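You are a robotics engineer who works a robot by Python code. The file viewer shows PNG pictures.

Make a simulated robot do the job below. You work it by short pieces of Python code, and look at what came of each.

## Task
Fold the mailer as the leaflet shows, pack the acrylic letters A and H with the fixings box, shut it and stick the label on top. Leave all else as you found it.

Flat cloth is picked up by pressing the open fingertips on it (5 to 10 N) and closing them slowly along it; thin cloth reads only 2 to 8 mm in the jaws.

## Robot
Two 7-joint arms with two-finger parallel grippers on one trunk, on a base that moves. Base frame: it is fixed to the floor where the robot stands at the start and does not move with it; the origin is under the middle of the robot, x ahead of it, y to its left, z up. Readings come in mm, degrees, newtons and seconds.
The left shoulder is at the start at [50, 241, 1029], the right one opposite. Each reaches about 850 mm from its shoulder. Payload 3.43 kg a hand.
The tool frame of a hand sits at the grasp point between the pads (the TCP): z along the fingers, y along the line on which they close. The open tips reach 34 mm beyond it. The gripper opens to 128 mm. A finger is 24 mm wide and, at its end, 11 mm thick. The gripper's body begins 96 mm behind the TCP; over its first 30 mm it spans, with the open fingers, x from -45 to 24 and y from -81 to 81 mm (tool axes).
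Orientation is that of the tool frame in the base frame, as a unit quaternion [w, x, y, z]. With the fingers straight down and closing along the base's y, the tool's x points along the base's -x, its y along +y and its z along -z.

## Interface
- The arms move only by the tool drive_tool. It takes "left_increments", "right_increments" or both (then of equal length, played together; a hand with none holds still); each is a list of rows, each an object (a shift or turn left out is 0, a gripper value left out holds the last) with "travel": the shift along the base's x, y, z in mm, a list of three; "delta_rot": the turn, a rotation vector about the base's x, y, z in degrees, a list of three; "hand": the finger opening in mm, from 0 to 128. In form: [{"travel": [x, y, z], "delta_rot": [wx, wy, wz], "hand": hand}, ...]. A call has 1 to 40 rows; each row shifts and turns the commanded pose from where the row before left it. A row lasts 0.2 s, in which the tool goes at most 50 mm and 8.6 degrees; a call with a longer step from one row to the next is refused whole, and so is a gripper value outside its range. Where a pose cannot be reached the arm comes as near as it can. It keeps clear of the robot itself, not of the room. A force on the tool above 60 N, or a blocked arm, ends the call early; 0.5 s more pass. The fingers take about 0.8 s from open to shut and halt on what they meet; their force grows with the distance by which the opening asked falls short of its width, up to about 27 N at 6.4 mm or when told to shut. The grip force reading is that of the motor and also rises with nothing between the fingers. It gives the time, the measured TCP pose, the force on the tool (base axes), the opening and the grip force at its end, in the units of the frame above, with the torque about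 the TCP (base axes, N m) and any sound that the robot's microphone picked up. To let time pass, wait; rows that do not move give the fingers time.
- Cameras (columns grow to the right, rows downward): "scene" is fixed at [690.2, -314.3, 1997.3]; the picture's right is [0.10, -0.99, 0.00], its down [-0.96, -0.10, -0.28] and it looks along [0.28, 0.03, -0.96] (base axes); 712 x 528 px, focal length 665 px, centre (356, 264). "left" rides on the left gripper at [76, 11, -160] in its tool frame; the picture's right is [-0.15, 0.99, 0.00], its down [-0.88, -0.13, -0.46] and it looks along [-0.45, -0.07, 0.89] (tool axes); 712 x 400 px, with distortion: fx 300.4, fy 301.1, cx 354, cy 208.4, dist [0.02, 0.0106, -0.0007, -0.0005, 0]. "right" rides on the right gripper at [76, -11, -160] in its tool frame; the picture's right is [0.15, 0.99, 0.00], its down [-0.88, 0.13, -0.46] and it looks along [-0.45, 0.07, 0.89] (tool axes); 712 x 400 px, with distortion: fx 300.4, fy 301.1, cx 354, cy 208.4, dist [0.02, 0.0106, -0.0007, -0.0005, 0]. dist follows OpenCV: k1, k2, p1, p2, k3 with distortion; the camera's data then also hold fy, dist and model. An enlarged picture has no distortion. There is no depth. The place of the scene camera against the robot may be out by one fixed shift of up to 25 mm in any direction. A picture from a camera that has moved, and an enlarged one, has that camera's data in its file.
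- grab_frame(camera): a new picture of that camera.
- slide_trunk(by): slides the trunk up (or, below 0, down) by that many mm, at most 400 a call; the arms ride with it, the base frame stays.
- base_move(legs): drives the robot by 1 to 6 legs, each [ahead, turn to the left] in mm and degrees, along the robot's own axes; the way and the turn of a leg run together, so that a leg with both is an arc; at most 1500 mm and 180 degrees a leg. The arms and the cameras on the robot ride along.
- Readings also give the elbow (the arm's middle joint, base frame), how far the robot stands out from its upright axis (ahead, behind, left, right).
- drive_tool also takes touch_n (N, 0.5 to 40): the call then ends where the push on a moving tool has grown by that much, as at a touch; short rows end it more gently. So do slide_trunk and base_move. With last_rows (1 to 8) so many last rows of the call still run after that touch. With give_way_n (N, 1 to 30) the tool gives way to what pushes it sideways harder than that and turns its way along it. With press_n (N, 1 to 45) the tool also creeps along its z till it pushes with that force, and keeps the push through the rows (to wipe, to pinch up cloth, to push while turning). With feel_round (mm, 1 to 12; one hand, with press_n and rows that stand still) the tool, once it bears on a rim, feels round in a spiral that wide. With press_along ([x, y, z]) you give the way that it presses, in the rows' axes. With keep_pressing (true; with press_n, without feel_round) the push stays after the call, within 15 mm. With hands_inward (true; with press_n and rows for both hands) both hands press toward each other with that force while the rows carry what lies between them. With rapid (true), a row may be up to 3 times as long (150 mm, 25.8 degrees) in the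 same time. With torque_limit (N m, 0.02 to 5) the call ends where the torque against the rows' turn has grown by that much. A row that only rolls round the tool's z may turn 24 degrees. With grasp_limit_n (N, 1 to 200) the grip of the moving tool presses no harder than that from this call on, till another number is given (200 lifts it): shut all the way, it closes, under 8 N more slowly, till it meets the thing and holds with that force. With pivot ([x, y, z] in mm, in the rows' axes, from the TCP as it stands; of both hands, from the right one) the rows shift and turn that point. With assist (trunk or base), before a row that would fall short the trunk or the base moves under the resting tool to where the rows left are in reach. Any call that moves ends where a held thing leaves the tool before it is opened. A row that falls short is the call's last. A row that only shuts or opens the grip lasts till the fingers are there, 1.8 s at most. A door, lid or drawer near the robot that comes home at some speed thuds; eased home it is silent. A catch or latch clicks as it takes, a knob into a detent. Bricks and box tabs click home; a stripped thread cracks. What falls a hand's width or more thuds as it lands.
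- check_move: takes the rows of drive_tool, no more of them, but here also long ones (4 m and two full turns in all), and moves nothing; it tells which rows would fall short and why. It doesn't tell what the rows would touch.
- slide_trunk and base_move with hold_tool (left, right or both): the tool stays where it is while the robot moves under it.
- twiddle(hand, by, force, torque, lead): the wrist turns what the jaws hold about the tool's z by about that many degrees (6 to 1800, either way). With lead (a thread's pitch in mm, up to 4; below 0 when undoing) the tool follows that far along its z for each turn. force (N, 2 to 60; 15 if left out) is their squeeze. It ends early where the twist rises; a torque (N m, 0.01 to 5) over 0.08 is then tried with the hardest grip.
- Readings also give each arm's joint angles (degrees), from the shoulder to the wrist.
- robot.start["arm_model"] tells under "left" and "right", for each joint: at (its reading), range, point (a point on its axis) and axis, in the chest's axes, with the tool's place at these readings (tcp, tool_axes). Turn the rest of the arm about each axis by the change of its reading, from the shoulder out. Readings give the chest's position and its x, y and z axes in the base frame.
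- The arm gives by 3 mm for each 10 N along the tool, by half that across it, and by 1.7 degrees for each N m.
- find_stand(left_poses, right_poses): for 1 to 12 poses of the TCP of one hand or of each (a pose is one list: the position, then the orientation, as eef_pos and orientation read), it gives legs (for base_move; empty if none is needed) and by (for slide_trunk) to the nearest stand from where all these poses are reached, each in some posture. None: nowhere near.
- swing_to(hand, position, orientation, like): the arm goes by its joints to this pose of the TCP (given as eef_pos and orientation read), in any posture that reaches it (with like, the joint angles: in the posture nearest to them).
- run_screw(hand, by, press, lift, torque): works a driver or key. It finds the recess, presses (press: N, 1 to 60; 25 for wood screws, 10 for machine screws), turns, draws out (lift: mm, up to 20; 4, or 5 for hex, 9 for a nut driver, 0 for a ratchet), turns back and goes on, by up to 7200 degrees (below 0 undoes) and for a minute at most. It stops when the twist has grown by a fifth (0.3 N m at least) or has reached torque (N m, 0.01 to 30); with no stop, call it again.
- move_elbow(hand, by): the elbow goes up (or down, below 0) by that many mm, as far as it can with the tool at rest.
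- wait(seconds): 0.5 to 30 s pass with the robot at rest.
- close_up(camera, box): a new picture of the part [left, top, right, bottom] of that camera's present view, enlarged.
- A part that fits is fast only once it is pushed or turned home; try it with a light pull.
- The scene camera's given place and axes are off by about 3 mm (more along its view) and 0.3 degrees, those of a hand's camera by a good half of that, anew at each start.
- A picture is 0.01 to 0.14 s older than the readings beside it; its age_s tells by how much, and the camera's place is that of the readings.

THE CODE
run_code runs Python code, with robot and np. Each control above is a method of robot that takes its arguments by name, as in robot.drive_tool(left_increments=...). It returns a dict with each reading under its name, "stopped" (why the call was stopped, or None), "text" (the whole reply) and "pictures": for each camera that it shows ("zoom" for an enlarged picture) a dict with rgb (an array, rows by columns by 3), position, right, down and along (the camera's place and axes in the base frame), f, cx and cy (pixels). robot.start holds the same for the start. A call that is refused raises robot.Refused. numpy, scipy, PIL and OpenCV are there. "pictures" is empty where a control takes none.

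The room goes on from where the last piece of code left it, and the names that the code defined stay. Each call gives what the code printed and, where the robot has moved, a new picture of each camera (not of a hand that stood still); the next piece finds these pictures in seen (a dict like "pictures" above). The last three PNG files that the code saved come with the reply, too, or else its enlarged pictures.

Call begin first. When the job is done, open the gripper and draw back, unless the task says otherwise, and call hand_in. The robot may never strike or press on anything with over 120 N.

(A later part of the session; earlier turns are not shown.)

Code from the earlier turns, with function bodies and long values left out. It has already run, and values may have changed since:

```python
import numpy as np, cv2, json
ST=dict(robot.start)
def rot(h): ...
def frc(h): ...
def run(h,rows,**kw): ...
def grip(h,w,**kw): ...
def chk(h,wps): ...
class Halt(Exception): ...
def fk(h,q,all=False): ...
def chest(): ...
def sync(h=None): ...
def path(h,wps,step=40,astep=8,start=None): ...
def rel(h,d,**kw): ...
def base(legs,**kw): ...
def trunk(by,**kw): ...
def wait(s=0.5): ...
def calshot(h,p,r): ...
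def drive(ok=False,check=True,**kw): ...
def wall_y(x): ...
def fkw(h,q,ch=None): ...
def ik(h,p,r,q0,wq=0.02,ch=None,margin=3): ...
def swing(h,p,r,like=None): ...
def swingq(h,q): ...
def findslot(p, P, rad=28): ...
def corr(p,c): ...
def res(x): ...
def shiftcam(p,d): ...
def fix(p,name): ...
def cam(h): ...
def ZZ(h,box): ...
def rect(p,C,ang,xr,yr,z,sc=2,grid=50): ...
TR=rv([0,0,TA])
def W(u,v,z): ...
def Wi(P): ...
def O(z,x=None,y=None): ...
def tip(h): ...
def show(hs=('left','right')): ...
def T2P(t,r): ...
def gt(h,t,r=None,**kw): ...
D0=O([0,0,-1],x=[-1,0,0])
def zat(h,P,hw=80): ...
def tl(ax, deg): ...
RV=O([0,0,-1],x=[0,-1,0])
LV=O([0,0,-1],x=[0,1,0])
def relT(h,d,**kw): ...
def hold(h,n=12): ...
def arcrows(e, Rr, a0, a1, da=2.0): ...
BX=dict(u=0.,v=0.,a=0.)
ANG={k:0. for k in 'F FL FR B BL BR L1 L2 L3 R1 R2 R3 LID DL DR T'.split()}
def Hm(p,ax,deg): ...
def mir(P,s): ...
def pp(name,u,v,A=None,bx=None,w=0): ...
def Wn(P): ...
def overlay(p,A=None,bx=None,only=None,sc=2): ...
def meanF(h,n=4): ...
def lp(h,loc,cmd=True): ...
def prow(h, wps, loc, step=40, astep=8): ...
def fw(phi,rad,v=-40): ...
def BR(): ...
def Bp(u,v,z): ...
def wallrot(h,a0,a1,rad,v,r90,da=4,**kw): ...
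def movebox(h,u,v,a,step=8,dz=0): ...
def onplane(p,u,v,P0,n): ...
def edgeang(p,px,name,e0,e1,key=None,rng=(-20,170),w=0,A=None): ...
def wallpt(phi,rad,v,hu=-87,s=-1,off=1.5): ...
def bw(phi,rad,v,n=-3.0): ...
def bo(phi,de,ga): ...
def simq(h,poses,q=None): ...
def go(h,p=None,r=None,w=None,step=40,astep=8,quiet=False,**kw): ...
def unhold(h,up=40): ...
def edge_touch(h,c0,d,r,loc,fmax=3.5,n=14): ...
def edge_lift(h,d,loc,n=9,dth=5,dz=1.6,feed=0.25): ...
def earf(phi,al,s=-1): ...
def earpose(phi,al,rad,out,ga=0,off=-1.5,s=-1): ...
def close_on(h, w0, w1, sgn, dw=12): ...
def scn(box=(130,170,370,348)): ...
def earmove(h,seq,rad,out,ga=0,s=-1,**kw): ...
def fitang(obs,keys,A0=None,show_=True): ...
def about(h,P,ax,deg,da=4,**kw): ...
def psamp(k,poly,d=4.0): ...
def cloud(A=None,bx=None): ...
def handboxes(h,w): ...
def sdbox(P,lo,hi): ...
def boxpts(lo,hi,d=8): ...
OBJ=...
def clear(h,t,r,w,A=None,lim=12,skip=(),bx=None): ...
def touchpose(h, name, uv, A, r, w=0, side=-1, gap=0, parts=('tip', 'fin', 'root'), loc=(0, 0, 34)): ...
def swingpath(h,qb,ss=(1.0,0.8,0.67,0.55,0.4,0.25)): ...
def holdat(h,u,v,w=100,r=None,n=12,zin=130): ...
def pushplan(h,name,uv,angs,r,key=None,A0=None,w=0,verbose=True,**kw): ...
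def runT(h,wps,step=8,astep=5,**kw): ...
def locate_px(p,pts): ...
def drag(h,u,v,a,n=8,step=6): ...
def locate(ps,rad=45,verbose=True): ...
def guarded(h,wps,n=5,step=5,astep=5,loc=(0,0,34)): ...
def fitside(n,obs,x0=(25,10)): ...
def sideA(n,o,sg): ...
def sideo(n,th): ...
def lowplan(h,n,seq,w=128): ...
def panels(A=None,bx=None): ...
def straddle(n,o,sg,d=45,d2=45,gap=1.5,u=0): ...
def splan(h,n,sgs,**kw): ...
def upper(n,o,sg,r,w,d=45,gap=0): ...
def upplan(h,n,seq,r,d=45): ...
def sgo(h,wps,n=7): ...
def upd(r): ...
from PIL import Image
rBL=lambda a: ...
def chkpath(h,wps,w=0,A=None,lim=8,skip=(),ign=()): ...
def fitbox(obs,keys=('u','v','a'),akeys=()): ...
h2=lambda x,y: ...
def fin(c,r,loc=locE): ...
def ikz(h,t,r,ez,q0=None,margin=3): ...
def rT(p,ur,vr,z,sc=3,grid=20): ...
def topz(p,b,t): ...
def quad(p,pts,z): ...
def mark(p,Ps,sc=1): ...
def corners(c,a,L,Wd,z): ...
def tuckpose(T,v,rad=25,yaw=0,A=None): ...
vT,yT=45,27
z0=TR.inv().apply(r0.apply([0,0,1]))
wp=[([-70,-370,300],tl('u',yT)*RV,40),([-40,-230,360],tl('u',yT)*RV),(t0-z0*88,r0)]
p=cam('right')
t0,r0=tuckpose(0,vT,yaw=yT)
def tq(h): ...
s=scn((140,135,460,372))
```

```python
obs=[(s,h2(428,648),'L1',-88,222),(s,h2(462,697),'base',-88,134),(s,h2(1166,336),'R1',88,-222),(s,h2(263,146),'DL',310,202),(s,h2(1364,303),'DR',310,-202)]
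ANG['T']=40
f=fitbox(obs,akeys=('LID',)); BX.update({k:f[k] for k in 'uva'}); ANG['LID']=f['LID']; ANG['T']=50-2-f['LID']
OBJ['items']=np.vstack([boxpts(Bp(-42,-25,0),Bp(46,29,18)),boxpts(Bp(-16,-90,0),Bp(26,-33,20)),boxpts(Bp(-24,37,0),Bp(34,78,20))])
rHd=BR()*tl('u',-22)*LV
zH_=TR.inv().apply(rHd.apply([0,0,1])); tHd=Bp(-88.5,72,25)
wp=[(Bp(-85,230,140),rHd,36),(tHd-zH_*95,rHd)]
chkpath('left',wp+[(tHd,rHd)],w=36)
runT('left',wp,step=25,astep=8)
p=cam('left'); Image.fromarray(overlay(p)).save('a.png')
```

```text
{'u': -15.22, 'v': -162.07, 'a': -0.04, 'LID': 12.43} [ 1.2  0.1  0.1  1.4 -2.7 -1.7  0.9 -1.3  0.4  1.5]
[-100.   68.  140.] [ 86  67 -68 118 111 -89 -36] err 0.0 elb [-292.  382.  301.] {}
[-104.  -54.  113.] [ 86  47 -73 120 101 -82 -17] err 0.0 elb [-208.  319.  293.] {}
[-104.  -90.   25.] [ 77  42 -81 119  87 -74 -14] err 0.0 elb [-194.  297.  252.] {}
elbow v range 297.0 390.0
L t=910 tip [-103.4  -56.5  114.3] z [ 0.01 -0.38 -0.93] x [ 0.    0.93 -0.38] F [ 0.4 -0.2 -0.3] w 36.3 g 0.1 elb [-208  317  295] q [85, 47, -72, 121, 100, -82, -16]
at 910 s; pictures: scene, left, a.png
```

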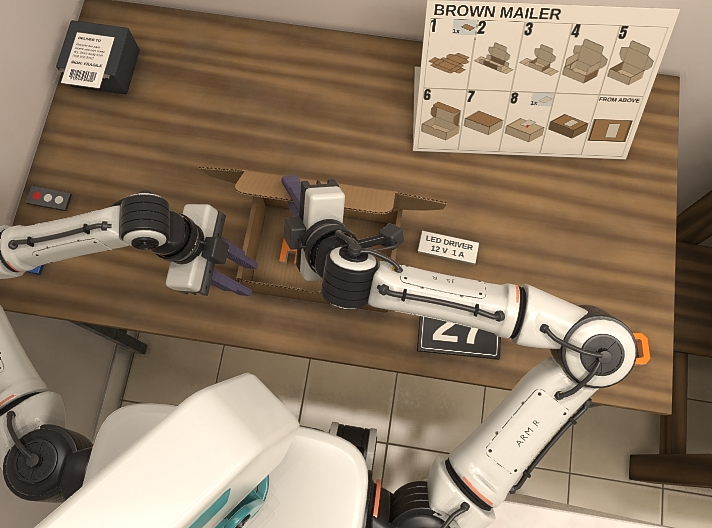

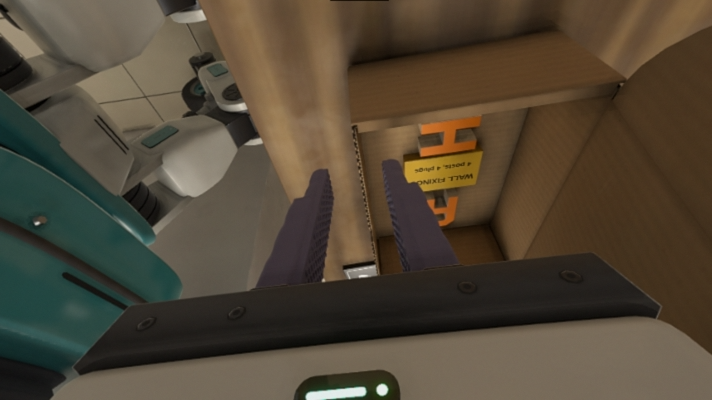

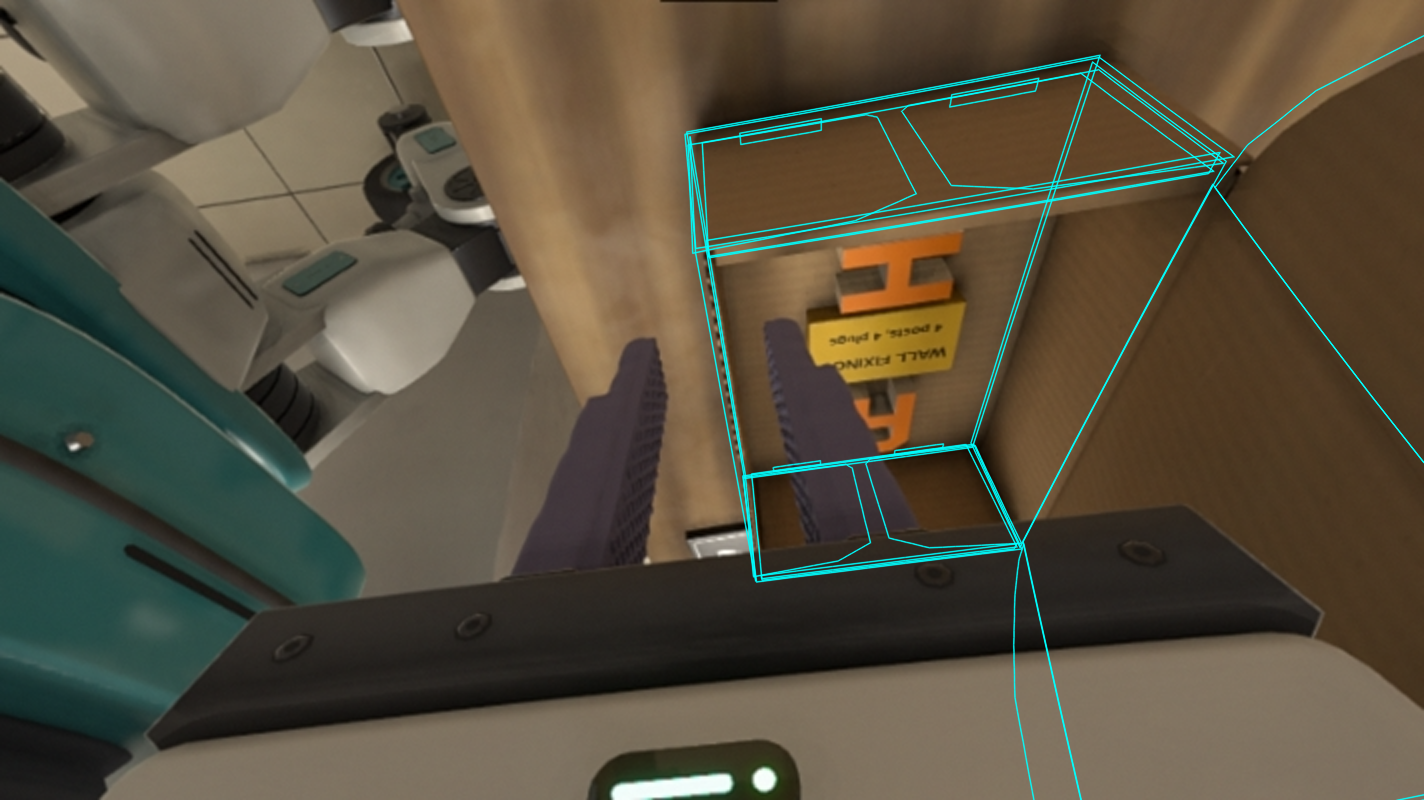

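```python
guarded('left',[(Bp(-87.5,72,25),rHd)],n=4,step=10)
grip('left',0); print(meanF('left'),meanF('right'))
def both(dl,dr,n=8,**kw):
    drive(left_increments=[dict(travel=(TR.apply(dl)/n).tolist())]*n,right_increments=[dict(travel=(TR.apply(dr)/n).tolist())]*n,**kw); show()
both([-20,0,0],[22,0,-1],n=10,touch_n=10)
BX['u']=Wi(tip('left'))[0]+87.5
ANG.update(LID=-2,T=50)
print(BX,tuckpose(50,vT,yaw=yT)[0],meanF('left'),meanF('right'))
s=scn((140,135,460,372)); Image.fromarray(overlay(s)).save('c.png')
```

```text
L t=914 tip [-104.9  -92.2   28.7] z [ 0.01 -0.38 -0.93] x [ 0.01  0.93 -0.38] F [0.8 0.4 0. ] w 36.3 g 0.1 elb [-199  293  248] q [75, 42, -79, 120, 85, -74, -14]
L t=915 tip [-104.5  -92.2   28.8] z [ 0.01 -0.38 -0.93] x [ 0.    0.93 -0.38] F [-0.5  1.5  0.7] w 2.8 g 26.6 elb [-199  293  248] q [75, 42, -79, 120, 85, -74, -14]
[ 0.2 -0.1  0. ] [-0.5  0.5  0.2]
L t=920 tip [-121.8  -91.6   28. ] z [ 0.02 -0.38 -0.93] x [ 0.    0.93 -0.38] F [ 3.6 -2.3 -0.2] w 2.8 g 26.9 elb [-200  301  247] q [75, 43, -80, 124, 84, -74, -10]
R t=920 tip [  39.2 -117.5  271. ] z [ 0.66  0.46 -0.6 ] x [ 0.34 -0.89 -0.31] F [-1.8  2.9  3.5] w 2.1 g 27.1 elb [-186 -536  412] q [112, 34, -89, 118, 69, -61, -8]
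{'u': np.float64(-34.271515441942086), 'v': -162.07073324167305, 'a': -0.04034300794619381} [  43.  -117.1  271.7] [ 4.1 -3.4  0.7] [-1.9  2.5  4.4]
at 921 s; pictures: scene, right, left, c.png
```

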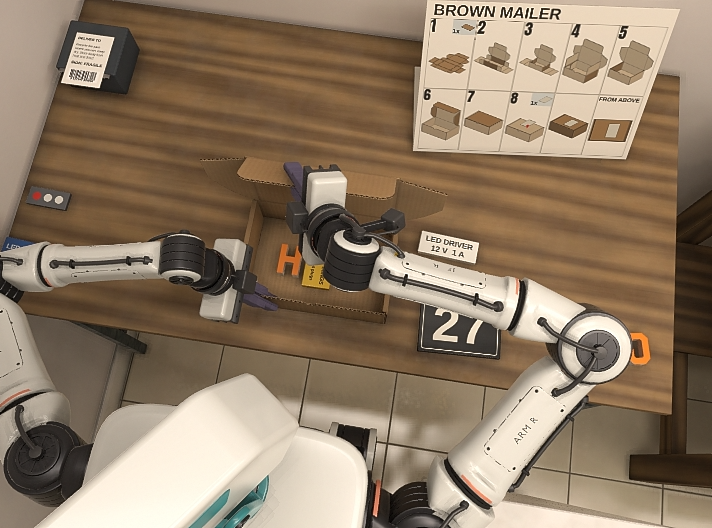

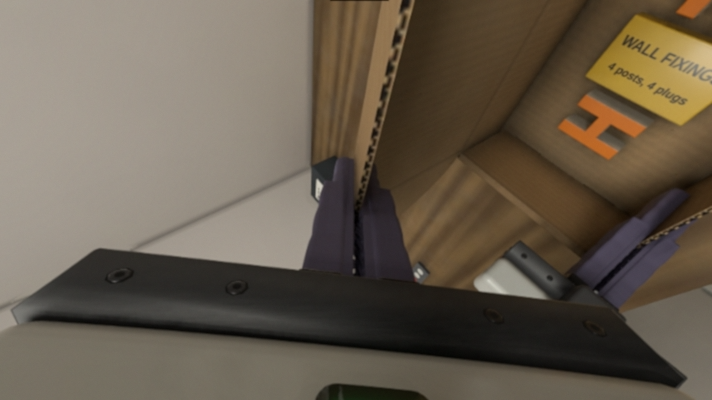

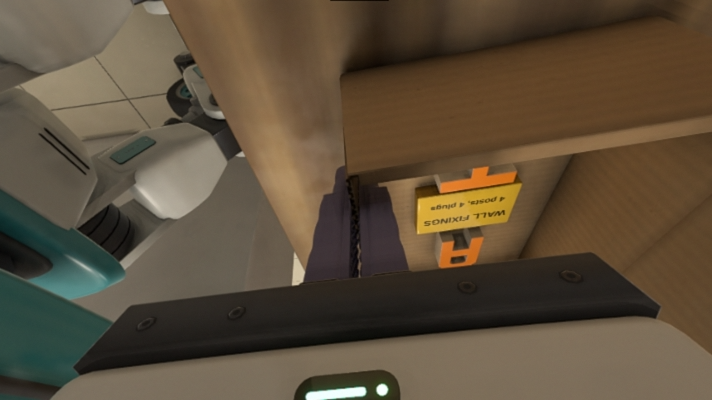

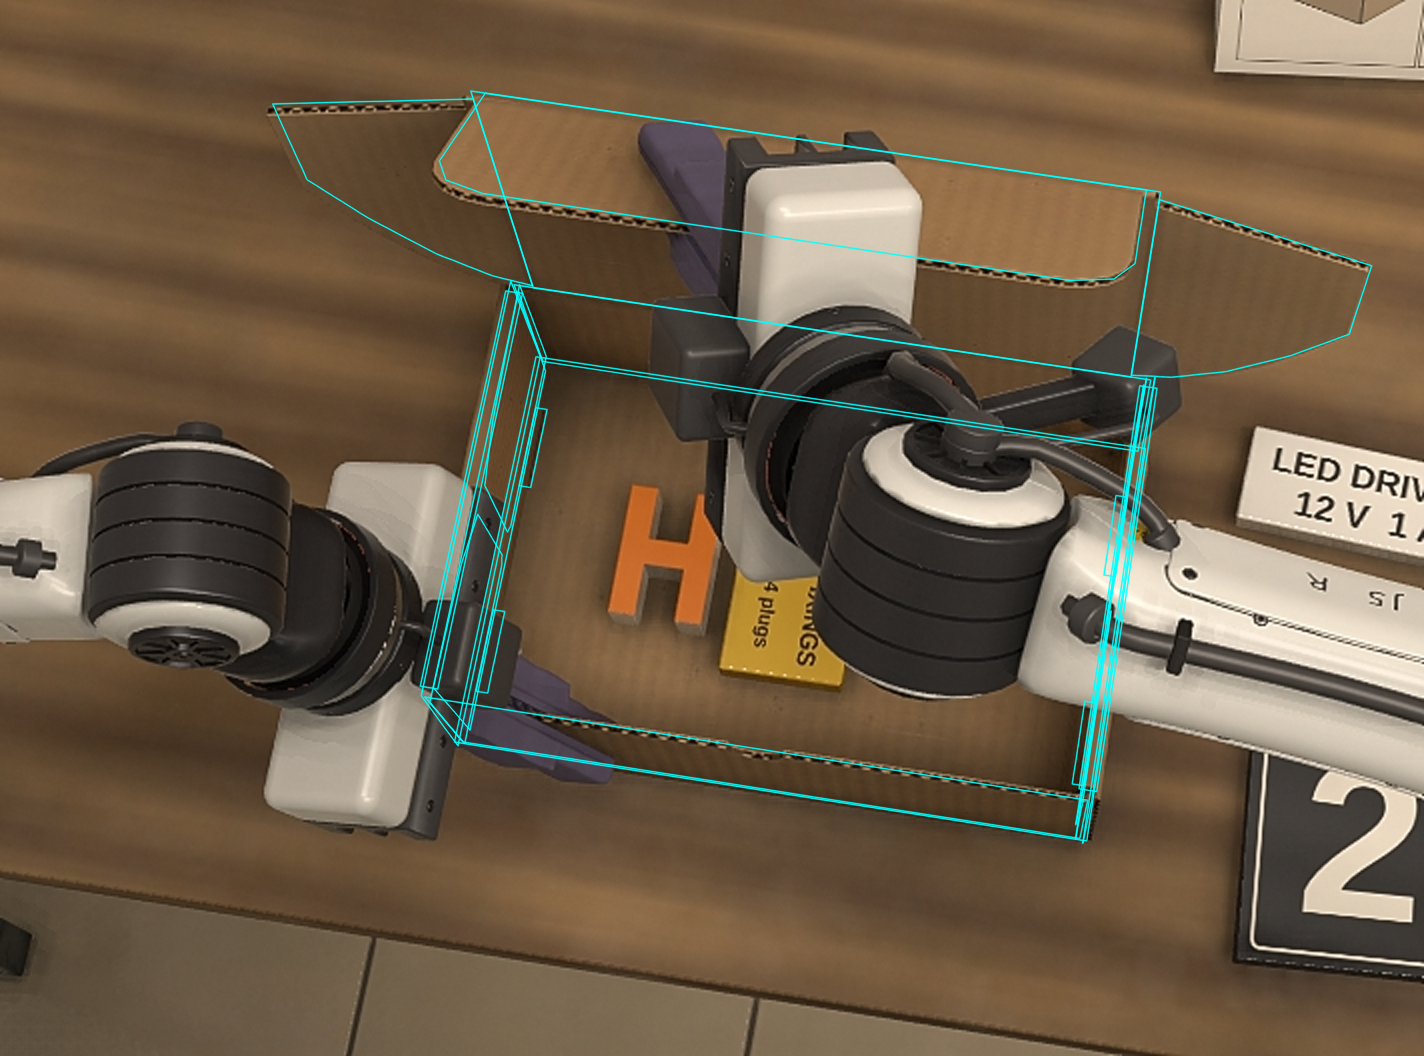

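```python
def handpts(h,t,r,w):
    rT=TR.inv()*r; p=np.array(t,float)-34*rT.as_matrix()[:,2]
    return rT.apply(np.vstack([boxpts(lo,hi,10) for lo,hi in handboxes(h,w).values()]))+p
def hh(tl_,rl_,wl,tr_,rr_,wr):
    P=handpts('left',tl_,rl_,wl); rT=TR.inv()*rr_; p=np.array(tr_,float)-34*rT.as_matrix()[:,2]; Q=rT.inv().apply(P-p)
    return min((round(float(sdbox(Q,*b).min()),1),n) for n,b in handboxes('right',wr).items())
BX.update(u=-35.5,v=-161.8); ANG.update(LID=-1.3)
for T in (50,70,90,102): 
    t,r=tuckpose(T,vT,yaw=yT); print(T,t,hh(Wi(tip('left')),rot('left'),3,t,r,3))
off=np.array([0,-1.0,0.5])
for Ts in ((58,66,75),(84,92,101)):
    guarded('right',[(tuckpose(T,vT,yaw=yT)[0]+off,tuckpose(T,vT,yaw=yT)[1]) for T in Ts],n=8); print(meanF('right'),tq('right'),TR.inv().apply(frc('left')))
s=scn((140,135,460,372)); Image.fromarray(overlay(s,{'T':101})).save('c.png')
```

```text
50 [  39.5 -116.9  271.6] (70.7, 'body')
70 [  34.9 -116.8  264.2] (44.9, 'body')
90 [  33.1 -116.8  255.7] (28.1, 'block')
102 [  33.5 -116.8  250.5] (15.2, 'block')
R t=923 tip [  32.  -119.4  263.6] z [ 0.85  0.45 -0.26] x [ 0.44 -0.89 -0.13] F [-1.8  1.4  3. ] w 2.1 g 27.5 elb [-173 -538  368] q [103, 35, -97, 134, 21, -69, 10]
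[-1.7 -0.1  2.8] [0.04, 0.08, 0.02] [ 3.6 -0.9 -0.5]
R t=926 tip [  33.  -118.6  253.7] z [0.88 0.45 0.15] x [ 0.45 -0.89  0.07] F [-1.   0.7  3.1] w 2.1 g 27.4 elb [-162 -529  300] q [90, 32, -112, 132, -28, -78, 14]
[-1.  -0.2  2.8] [-0.0, 0.01, -0.07] [ 3.8 -0.8  0.2]
at 927 s; pictures: scene, right, c.png
```

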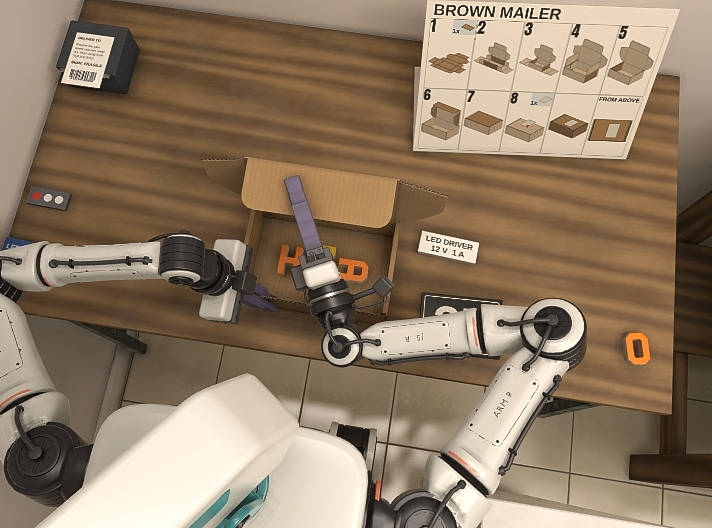

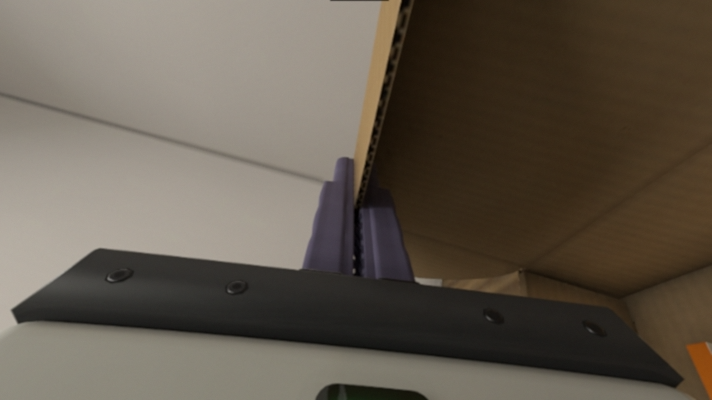

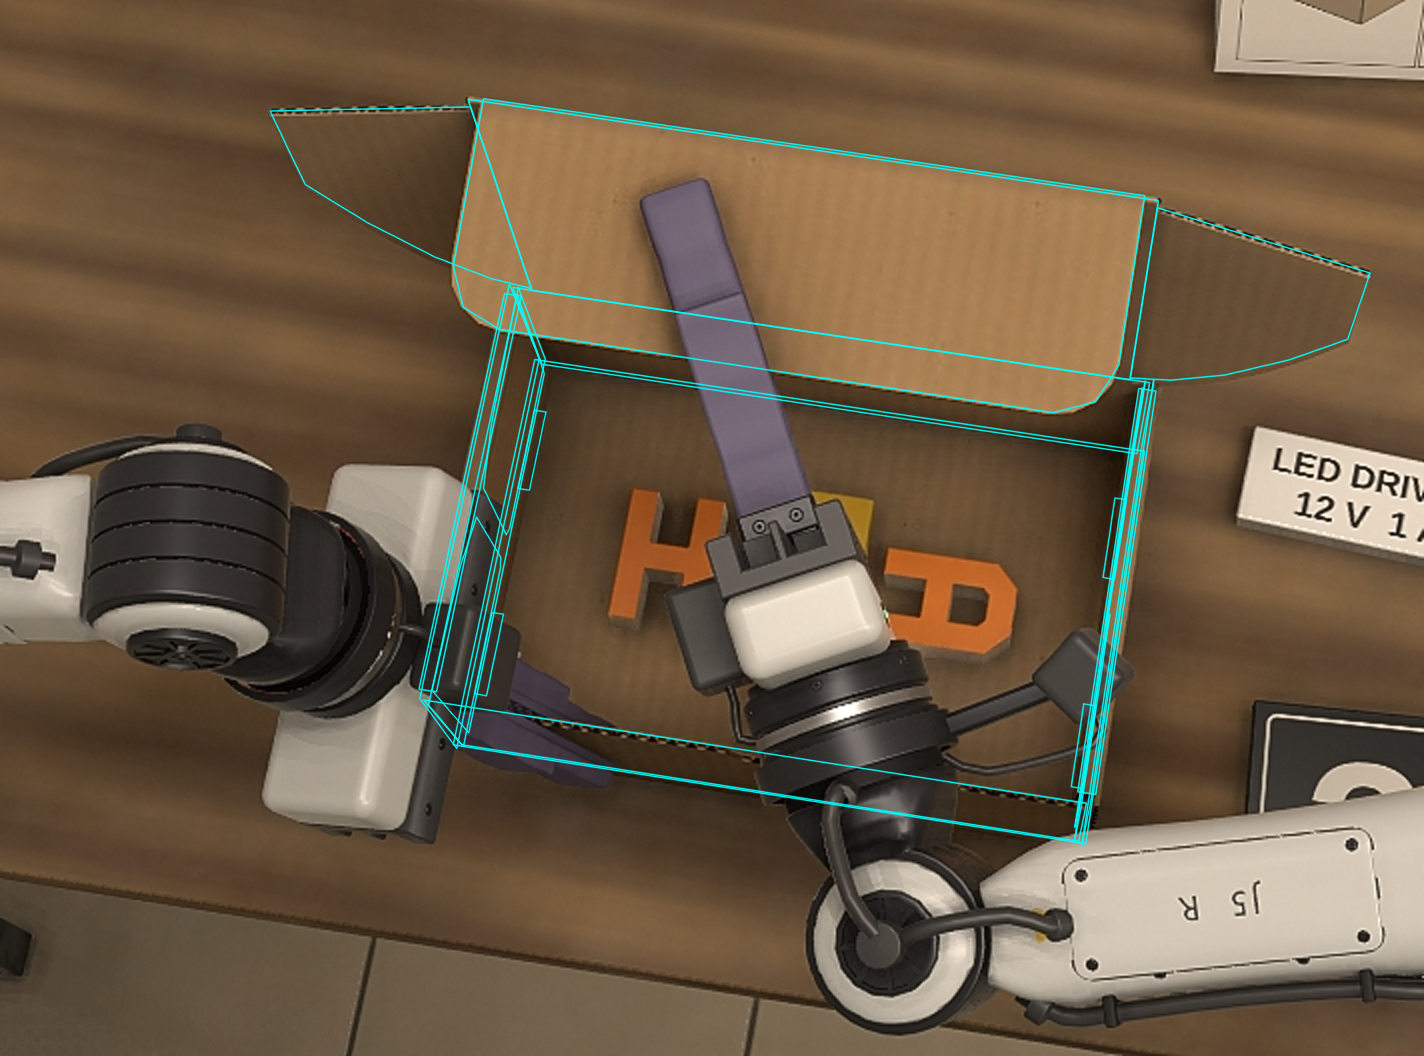

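```python
guarded('right',[(tuckpose(T,vT,yaw=yT)[0]+off+[0,0,0.5],tuckpose(T,vT,yaw=yT)[1]) for T in (92,84,76,70)],n=8); print(meanF('right'),tq('right'))
grip('right',56); sync('right')
p=cam('right'); ANG['T']=70; Image.fromarray(overlay(p)).save('a.png')
wp=[tuckpose(70,vT,60,48),tuckpose(70,vT-10,110,65),tuckpose(70,-120,125,65)]
chkpath('right',wp,w=56)
for t,r in wp: print(hh(Wi(tip('left')),rot('left'),3,t,r,56))
s=scn((140,135,460,372)); Image.fromarray(overlay(s)).save('c.png')
```

```text
R t=929 tip [  33.2 -118.5  264.4] z [ 0.83  0.45 -0.33] x [ 0.42 -0.89 -0.17] F [0.  1.4 1.6] w 2.1 g 27.7 elb [-176 -537  381] q [106, 35, -95, 132, 31, -66, 8]
[-0.4  2.5  1.6] [0.07, 0.01, -0.01]
R t=931 tip [  34.  -118.6  264.2] z [ 0.83  0.45 -0.33] x [ 0.42 -0.89 -0.17] F [ 0.1  0.1 -0.6] w 56.5 g 0.1 elb [-176 -537  381] q [106, 35, -95, 132, 31, -66, 8]
[   2. -117.  277.] [104  52 -96 134  32 -33  -2] err 0.0 elb [-232. -610.  355.] {}
[ -44. -127.  296.] [ 117   61 -113  132   39   -2   -9] err 0.1 elb [-280. -639.  378.] {}
[ -58. -282.  301.] [ 150   90 -143  127  -22   33   46] err 0.0 elb [-415. -688.  310.] {}
elbow v range -688.0 -568.0
(58.4, 'tip+')
(52.6, 'tip+')
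(187.6, 'tip+')
at 931 s; pictures: scene, right, a.png, c.png
```

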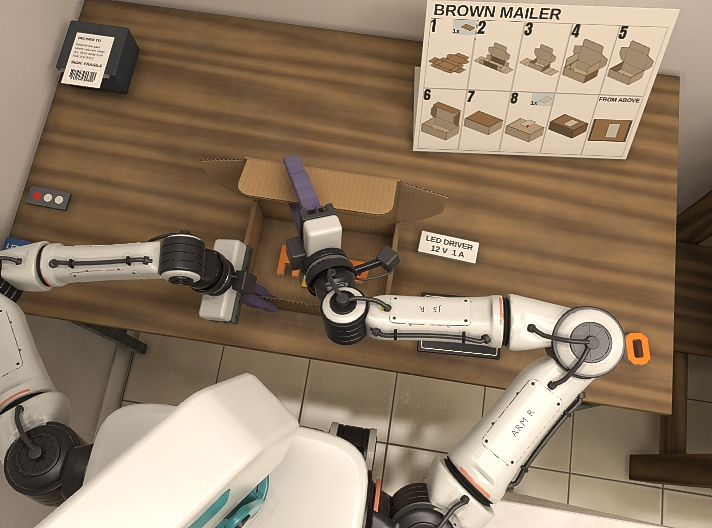

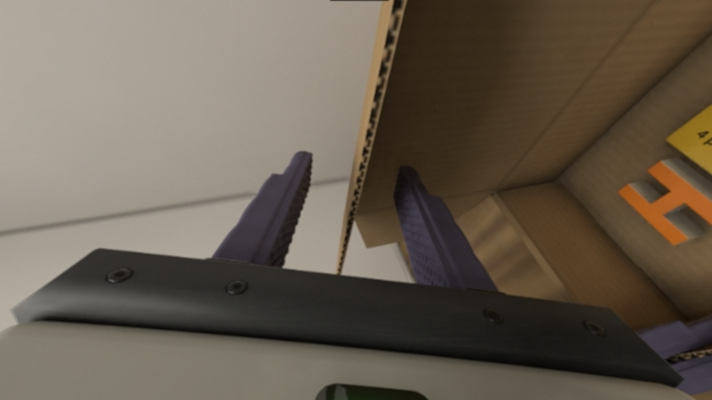

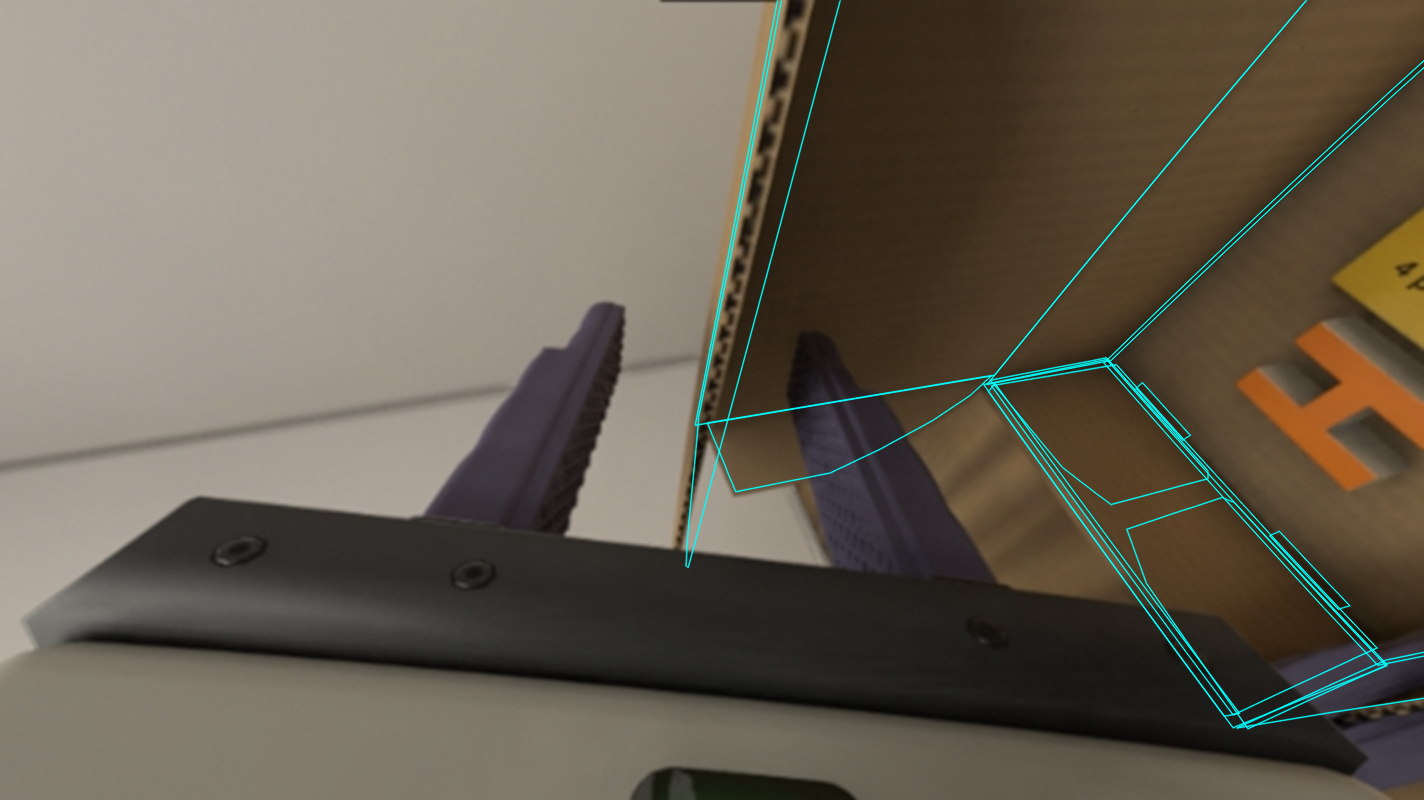

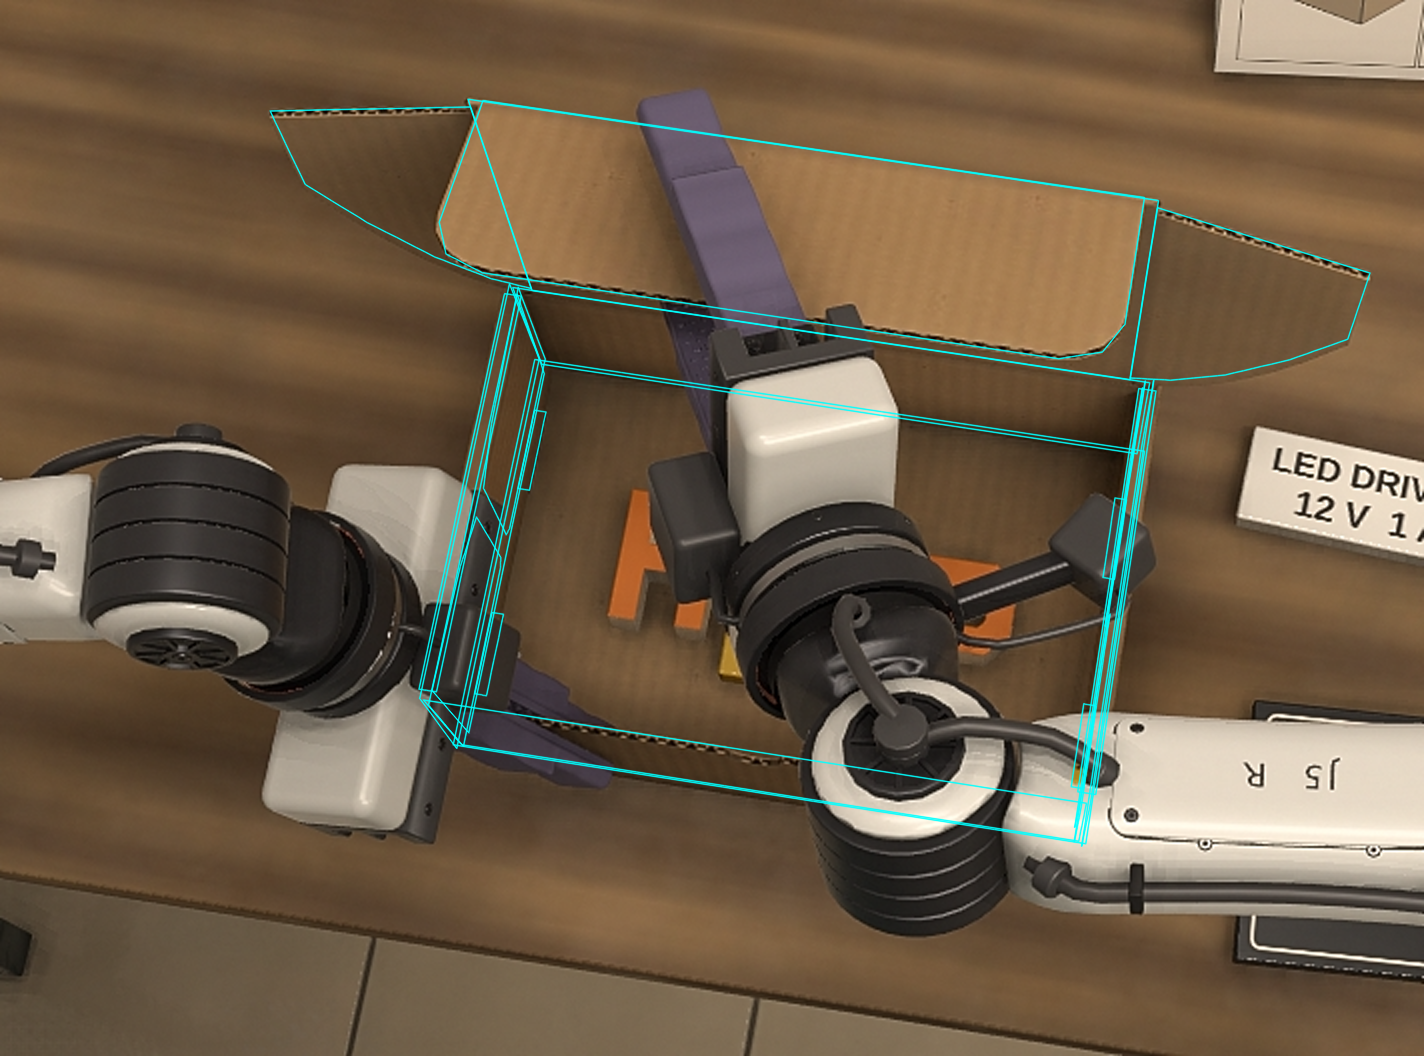

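```python
ANG['T']=69
rS=sideo('R',48)
wp=[tuckpose(69,vT,62,42),tuckpose(69,vT,102,52),([-75,-160,290],tl('v',-35)*tl('u',45)*RV),([-75,-300,235],tl('u',42)*tl('z',45)*D0,0),([-40,-420,190],rS)]
chkpath('right',wp,w=56)
for t,r,*_ in wp: print(hh(Wi(tip('left')),rot('left'),3,t,r,56))
angs=[-8,0,10,20,30,40,50,60,70,80,88,94]
PD=pushplan('right','DR',(254,-189),angs,rS)
for a,(t,r) in zip(angs,PD): print(a,t-[BX['u'],BX['v'],0])
```

```text
[   1. -117.  279.] [105  48 -94 136  34 -44   2] err 0.0 elb [-219. -596.  365.] {}
[ -36. -117.  294.] [107  56 -95 138  38 -30  -4] err 0.0 elb [-251. -624.  362.] {}
[ -75. -160.  290.] [122  58 -93 132 102 -44 -24] err 0.0 elb [-281. -632.  403.] {}
[ -75. -300.  235.] [ 118   67 -100  107  137  -74   -6] err 0.0 elb [-310. -656.  370.] {}
[ -40. -420.  190.] [ 113   74 -108   88  143  -83   13] err 0.0 elb [-335. -671.  344.] {}
elbow v range -671.0 -570.0
(57.8, 'tip+')
(50.8, 'tip+')
(73.0, 'tip+')
(180.1, 'tip+')
(295.1, 'tip+')
-8 [ 116.2 -186.1  164.2]
0 [ 105.2 -189.1  164.5]
10 [  93.4 -190.6  164.9]
20 [  81.5 -190.   165.2]
30 [  70.8 -187.8  165.6]
40 [  58.6 -182.3  166. ]
50 [  49.5 -176.6  166.3]
60 [  39.6 -166.5  166.6]
70 [  32.7 -156.9  166.8]
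80 [  27.4 -144.3  166.9]
88 [  25.  -133.8  167. ]
94 [  24.3 -126.8  167. ]
at 931 s; pictures: none, as the robot has not moved
```

```python
runT('right',wp[:2],step=12); runT('right',wp[2:],step=30,astep=8)
grip('left',24); sync('left')
print(clear('left',Bp(-88,-62,25),rHd,24))
guarded('left',[(Bp(-88,-62,25),rHd)],n=4,step=12)
grip('left',0); print(meanF('left'))
relT('left',[0,0,-1.5]); print(meanF('left'))
pre=[(Bp(40,-290,185),rS),(Bp(118,-262,175),rS),(Bp(120,-215,168),rS),PD[0]]
chkpath('right',pre,w=0,ign=('DR/tip',))
s=scn((140,135,460,372)); Image.fromarray(overlay(s)).save('c.png')
```

```text
R t=933 tip [ -34.2 -115.4  294.9] z [ 0.57  0.79 -0.24] x [ 0.72 -0.62 -0.31] F [ 0.8  0.4 -1. ] w 56.5 g 0.1 elb [-251 -624  361] q [107, 56, -95, 138, 39, -30, -4]
R t=937 tip [ -38.4 -421.   192.7] z [ 0.01  0.74 -0.67] x [-1.  0. -0.] F [ 0.3 -0.2  0.2] w 0.0 g 20.8 elb [-334 -669  348] q [117, 73, -113, 87, 144, -83, 11]
L t=938 tip [-123.8  -91.1   27.6] z [ 0.01 -0.38 -0.93] x [ 0.    0.93 -0.38] F [-0.3 -0.4 -0.9] w 23.9 g 0.0 elb [-200  303  253] q [76, 43, -80, 124, 85, -74, -11]
['F/fin- 8.7']
L t=944 tip [-123.3 -224.7   24.3] z [ 0.   -0.37 -0.93] x [ 0.    0.93 -0.37] F [ 0.4 -0.3  0.3] w 23.9 g 0.1 elb [-138  175  242] q [77, 17, -83, 109, 78, -76, 1]
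L t=944 tip [-123.1 -224.6   24.3] z [ 0.01 -0.37 -0.93] x [ 0.    0.93 -0.37] F [ 0.2 -0.3  0. ] w 2.5 g 26.5 elb [-138  175  242] q [77, 17, -83, 110, 78, -76, 1]
[-1.1 -0.7  0.6]
L t=946 tip [-123.1 -224.6   24.3] z [ 0.01 -0.37 -0.93] x [ 0.    0.93 -0.37] F [-0.3 -0.5  4.2] w 2.5 g 27.0 elb [-138  175  242] q [77, 17, -83, 110, 78, -76, 1]
[-1.1  0.4  3.9]
[   4. -452.  185.] [ 112   65 -113   71  147  -88    3] err 0.0 elb [-296. -653.  358.] {}
[  82. -424.  175.] [ 104   47 -111   48  152  -90   -2] err 0.0 elb [-217. -596.  357.] {}
[  84. -377.  168.] [ 105   47 -111   56  152  -83    2] err 0.0 elb [-216. -594.  359.] {}
[  81. -348.  164.] [ 105   47 -111   62  152  -78    5] err 0.0 elb [-216. -594.  361.] {}
elbow v range -666.0 -594.0
at 946 s; pictures: scene, right, left, c.png
```

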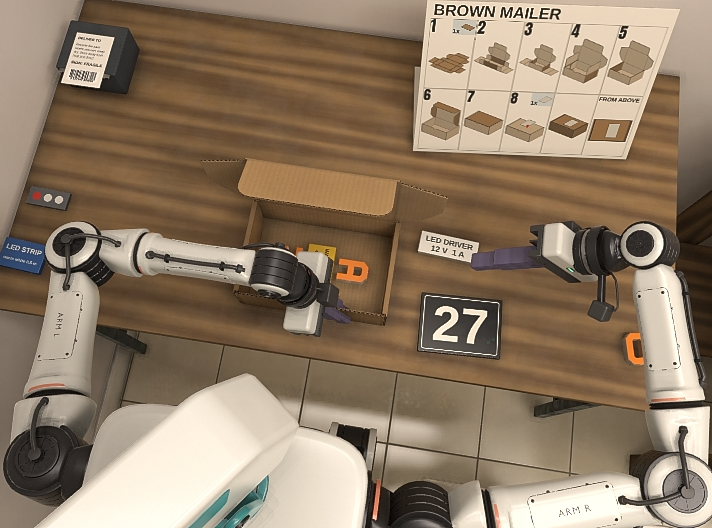

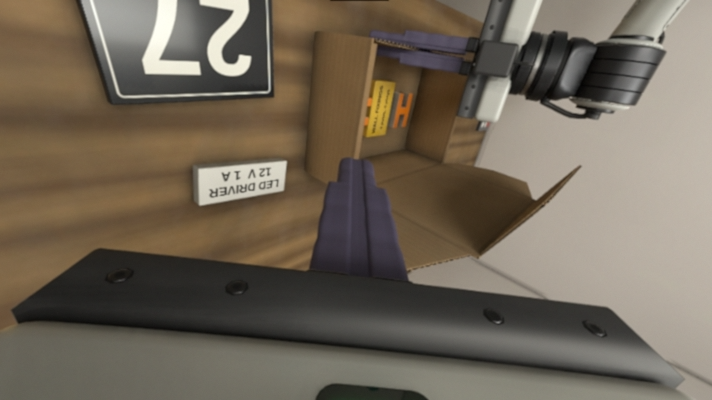

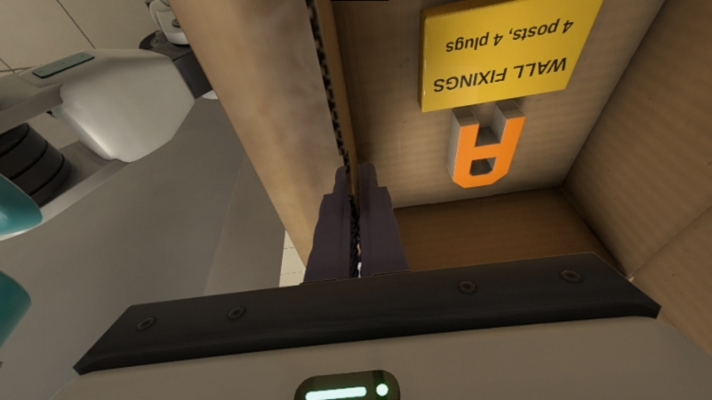

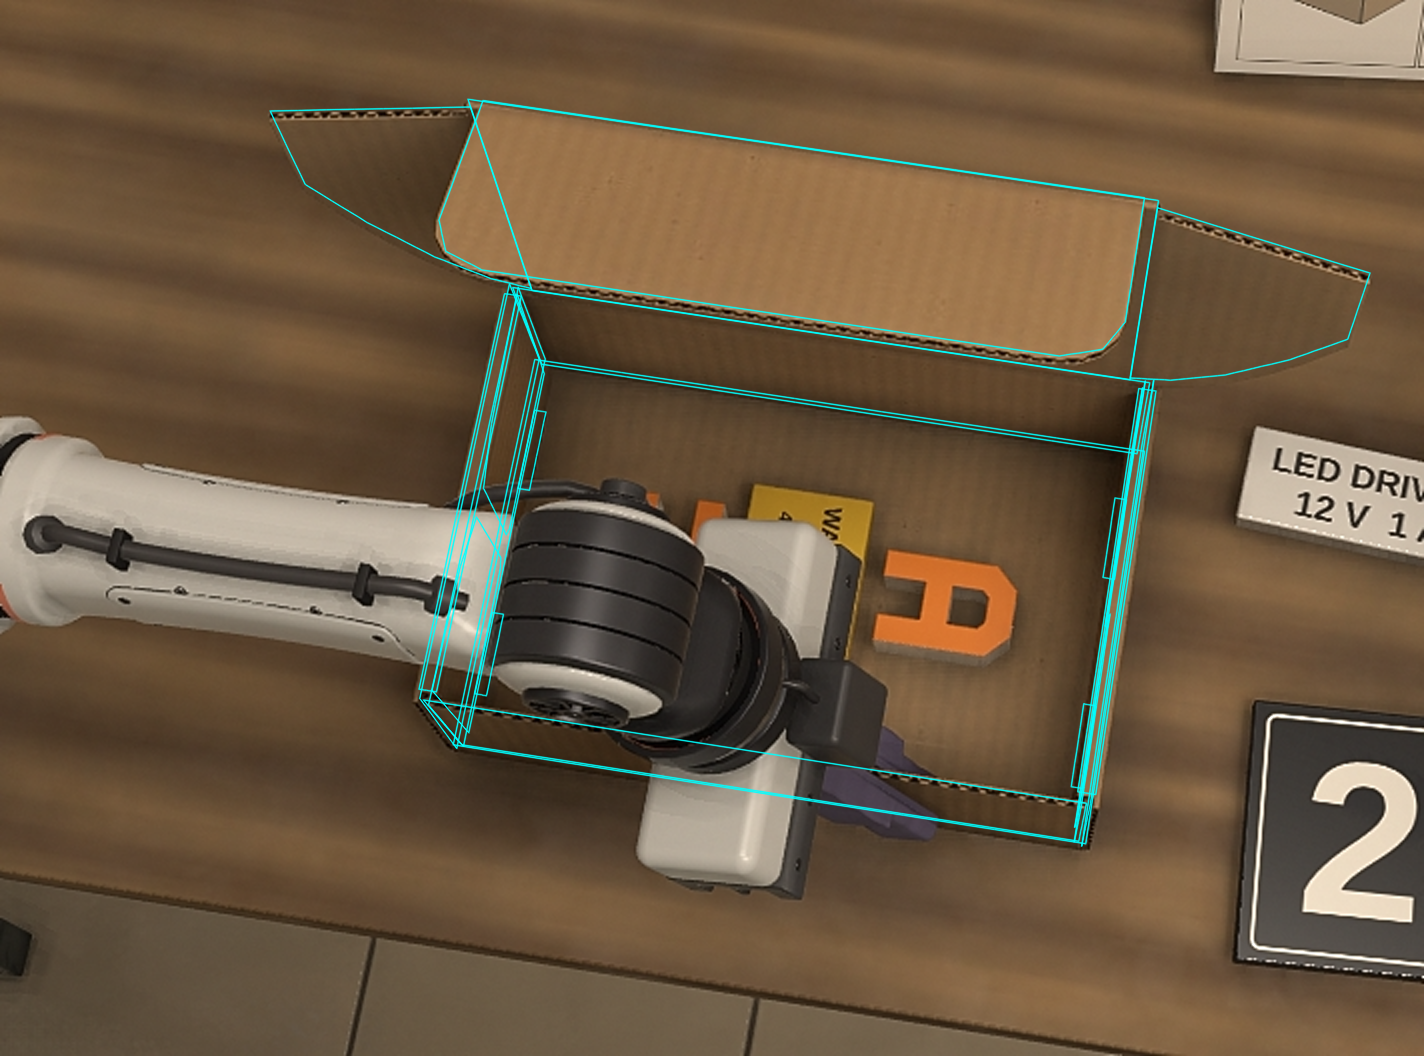

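```python
runT('right',pre[:2],step=25)
guarded('right',pre[2:],n=4,step=8)
guarded('right',PD[1:6],n=6); print(meanF('right'))
s=scn((140,135,460,372)); Image.fromarray(overlay(s,{'DR':40})).save('c.png')
p=cam('right'); Image.fromarray(overlay(p,{'DR':40})).save('a.png')
```

```text
R t=948 tip [  84.5 -424.8  175.6] z [ 0.    0.74 -0.67] x [-1.   -0.   -0.01] F [-0.8 -0.1  0.1] w 0.0 g 20.5 elb [-214 -597  345] q [102, 48, -104, 47, 148, -92, -1]
R t=952 tip [  82.1 -346.7  166.4] z [ 0.    0.74 -0.67] x [-1.   -0.   -0.01] F [0.8 0.1 0.3] w 0.0 g 20.6 elb [-215 -595  332] q [99, 48, -98, 62, 142, -82, 10]
R t=955 tip [  25.3 -343.3  166.4] z [ 0.01  0.74 -0.67] x [-1.    0.   -0.01] F [ 2.5 -1.2 -0.1] w 0.0 g 20.5 elb [-264 -637  330] q [100, 60, -96, 81, 140, -76, 17]
[ 2.  -0.2  0.2]
at 956 s; pictures: scene, right, c.png, a.png
```

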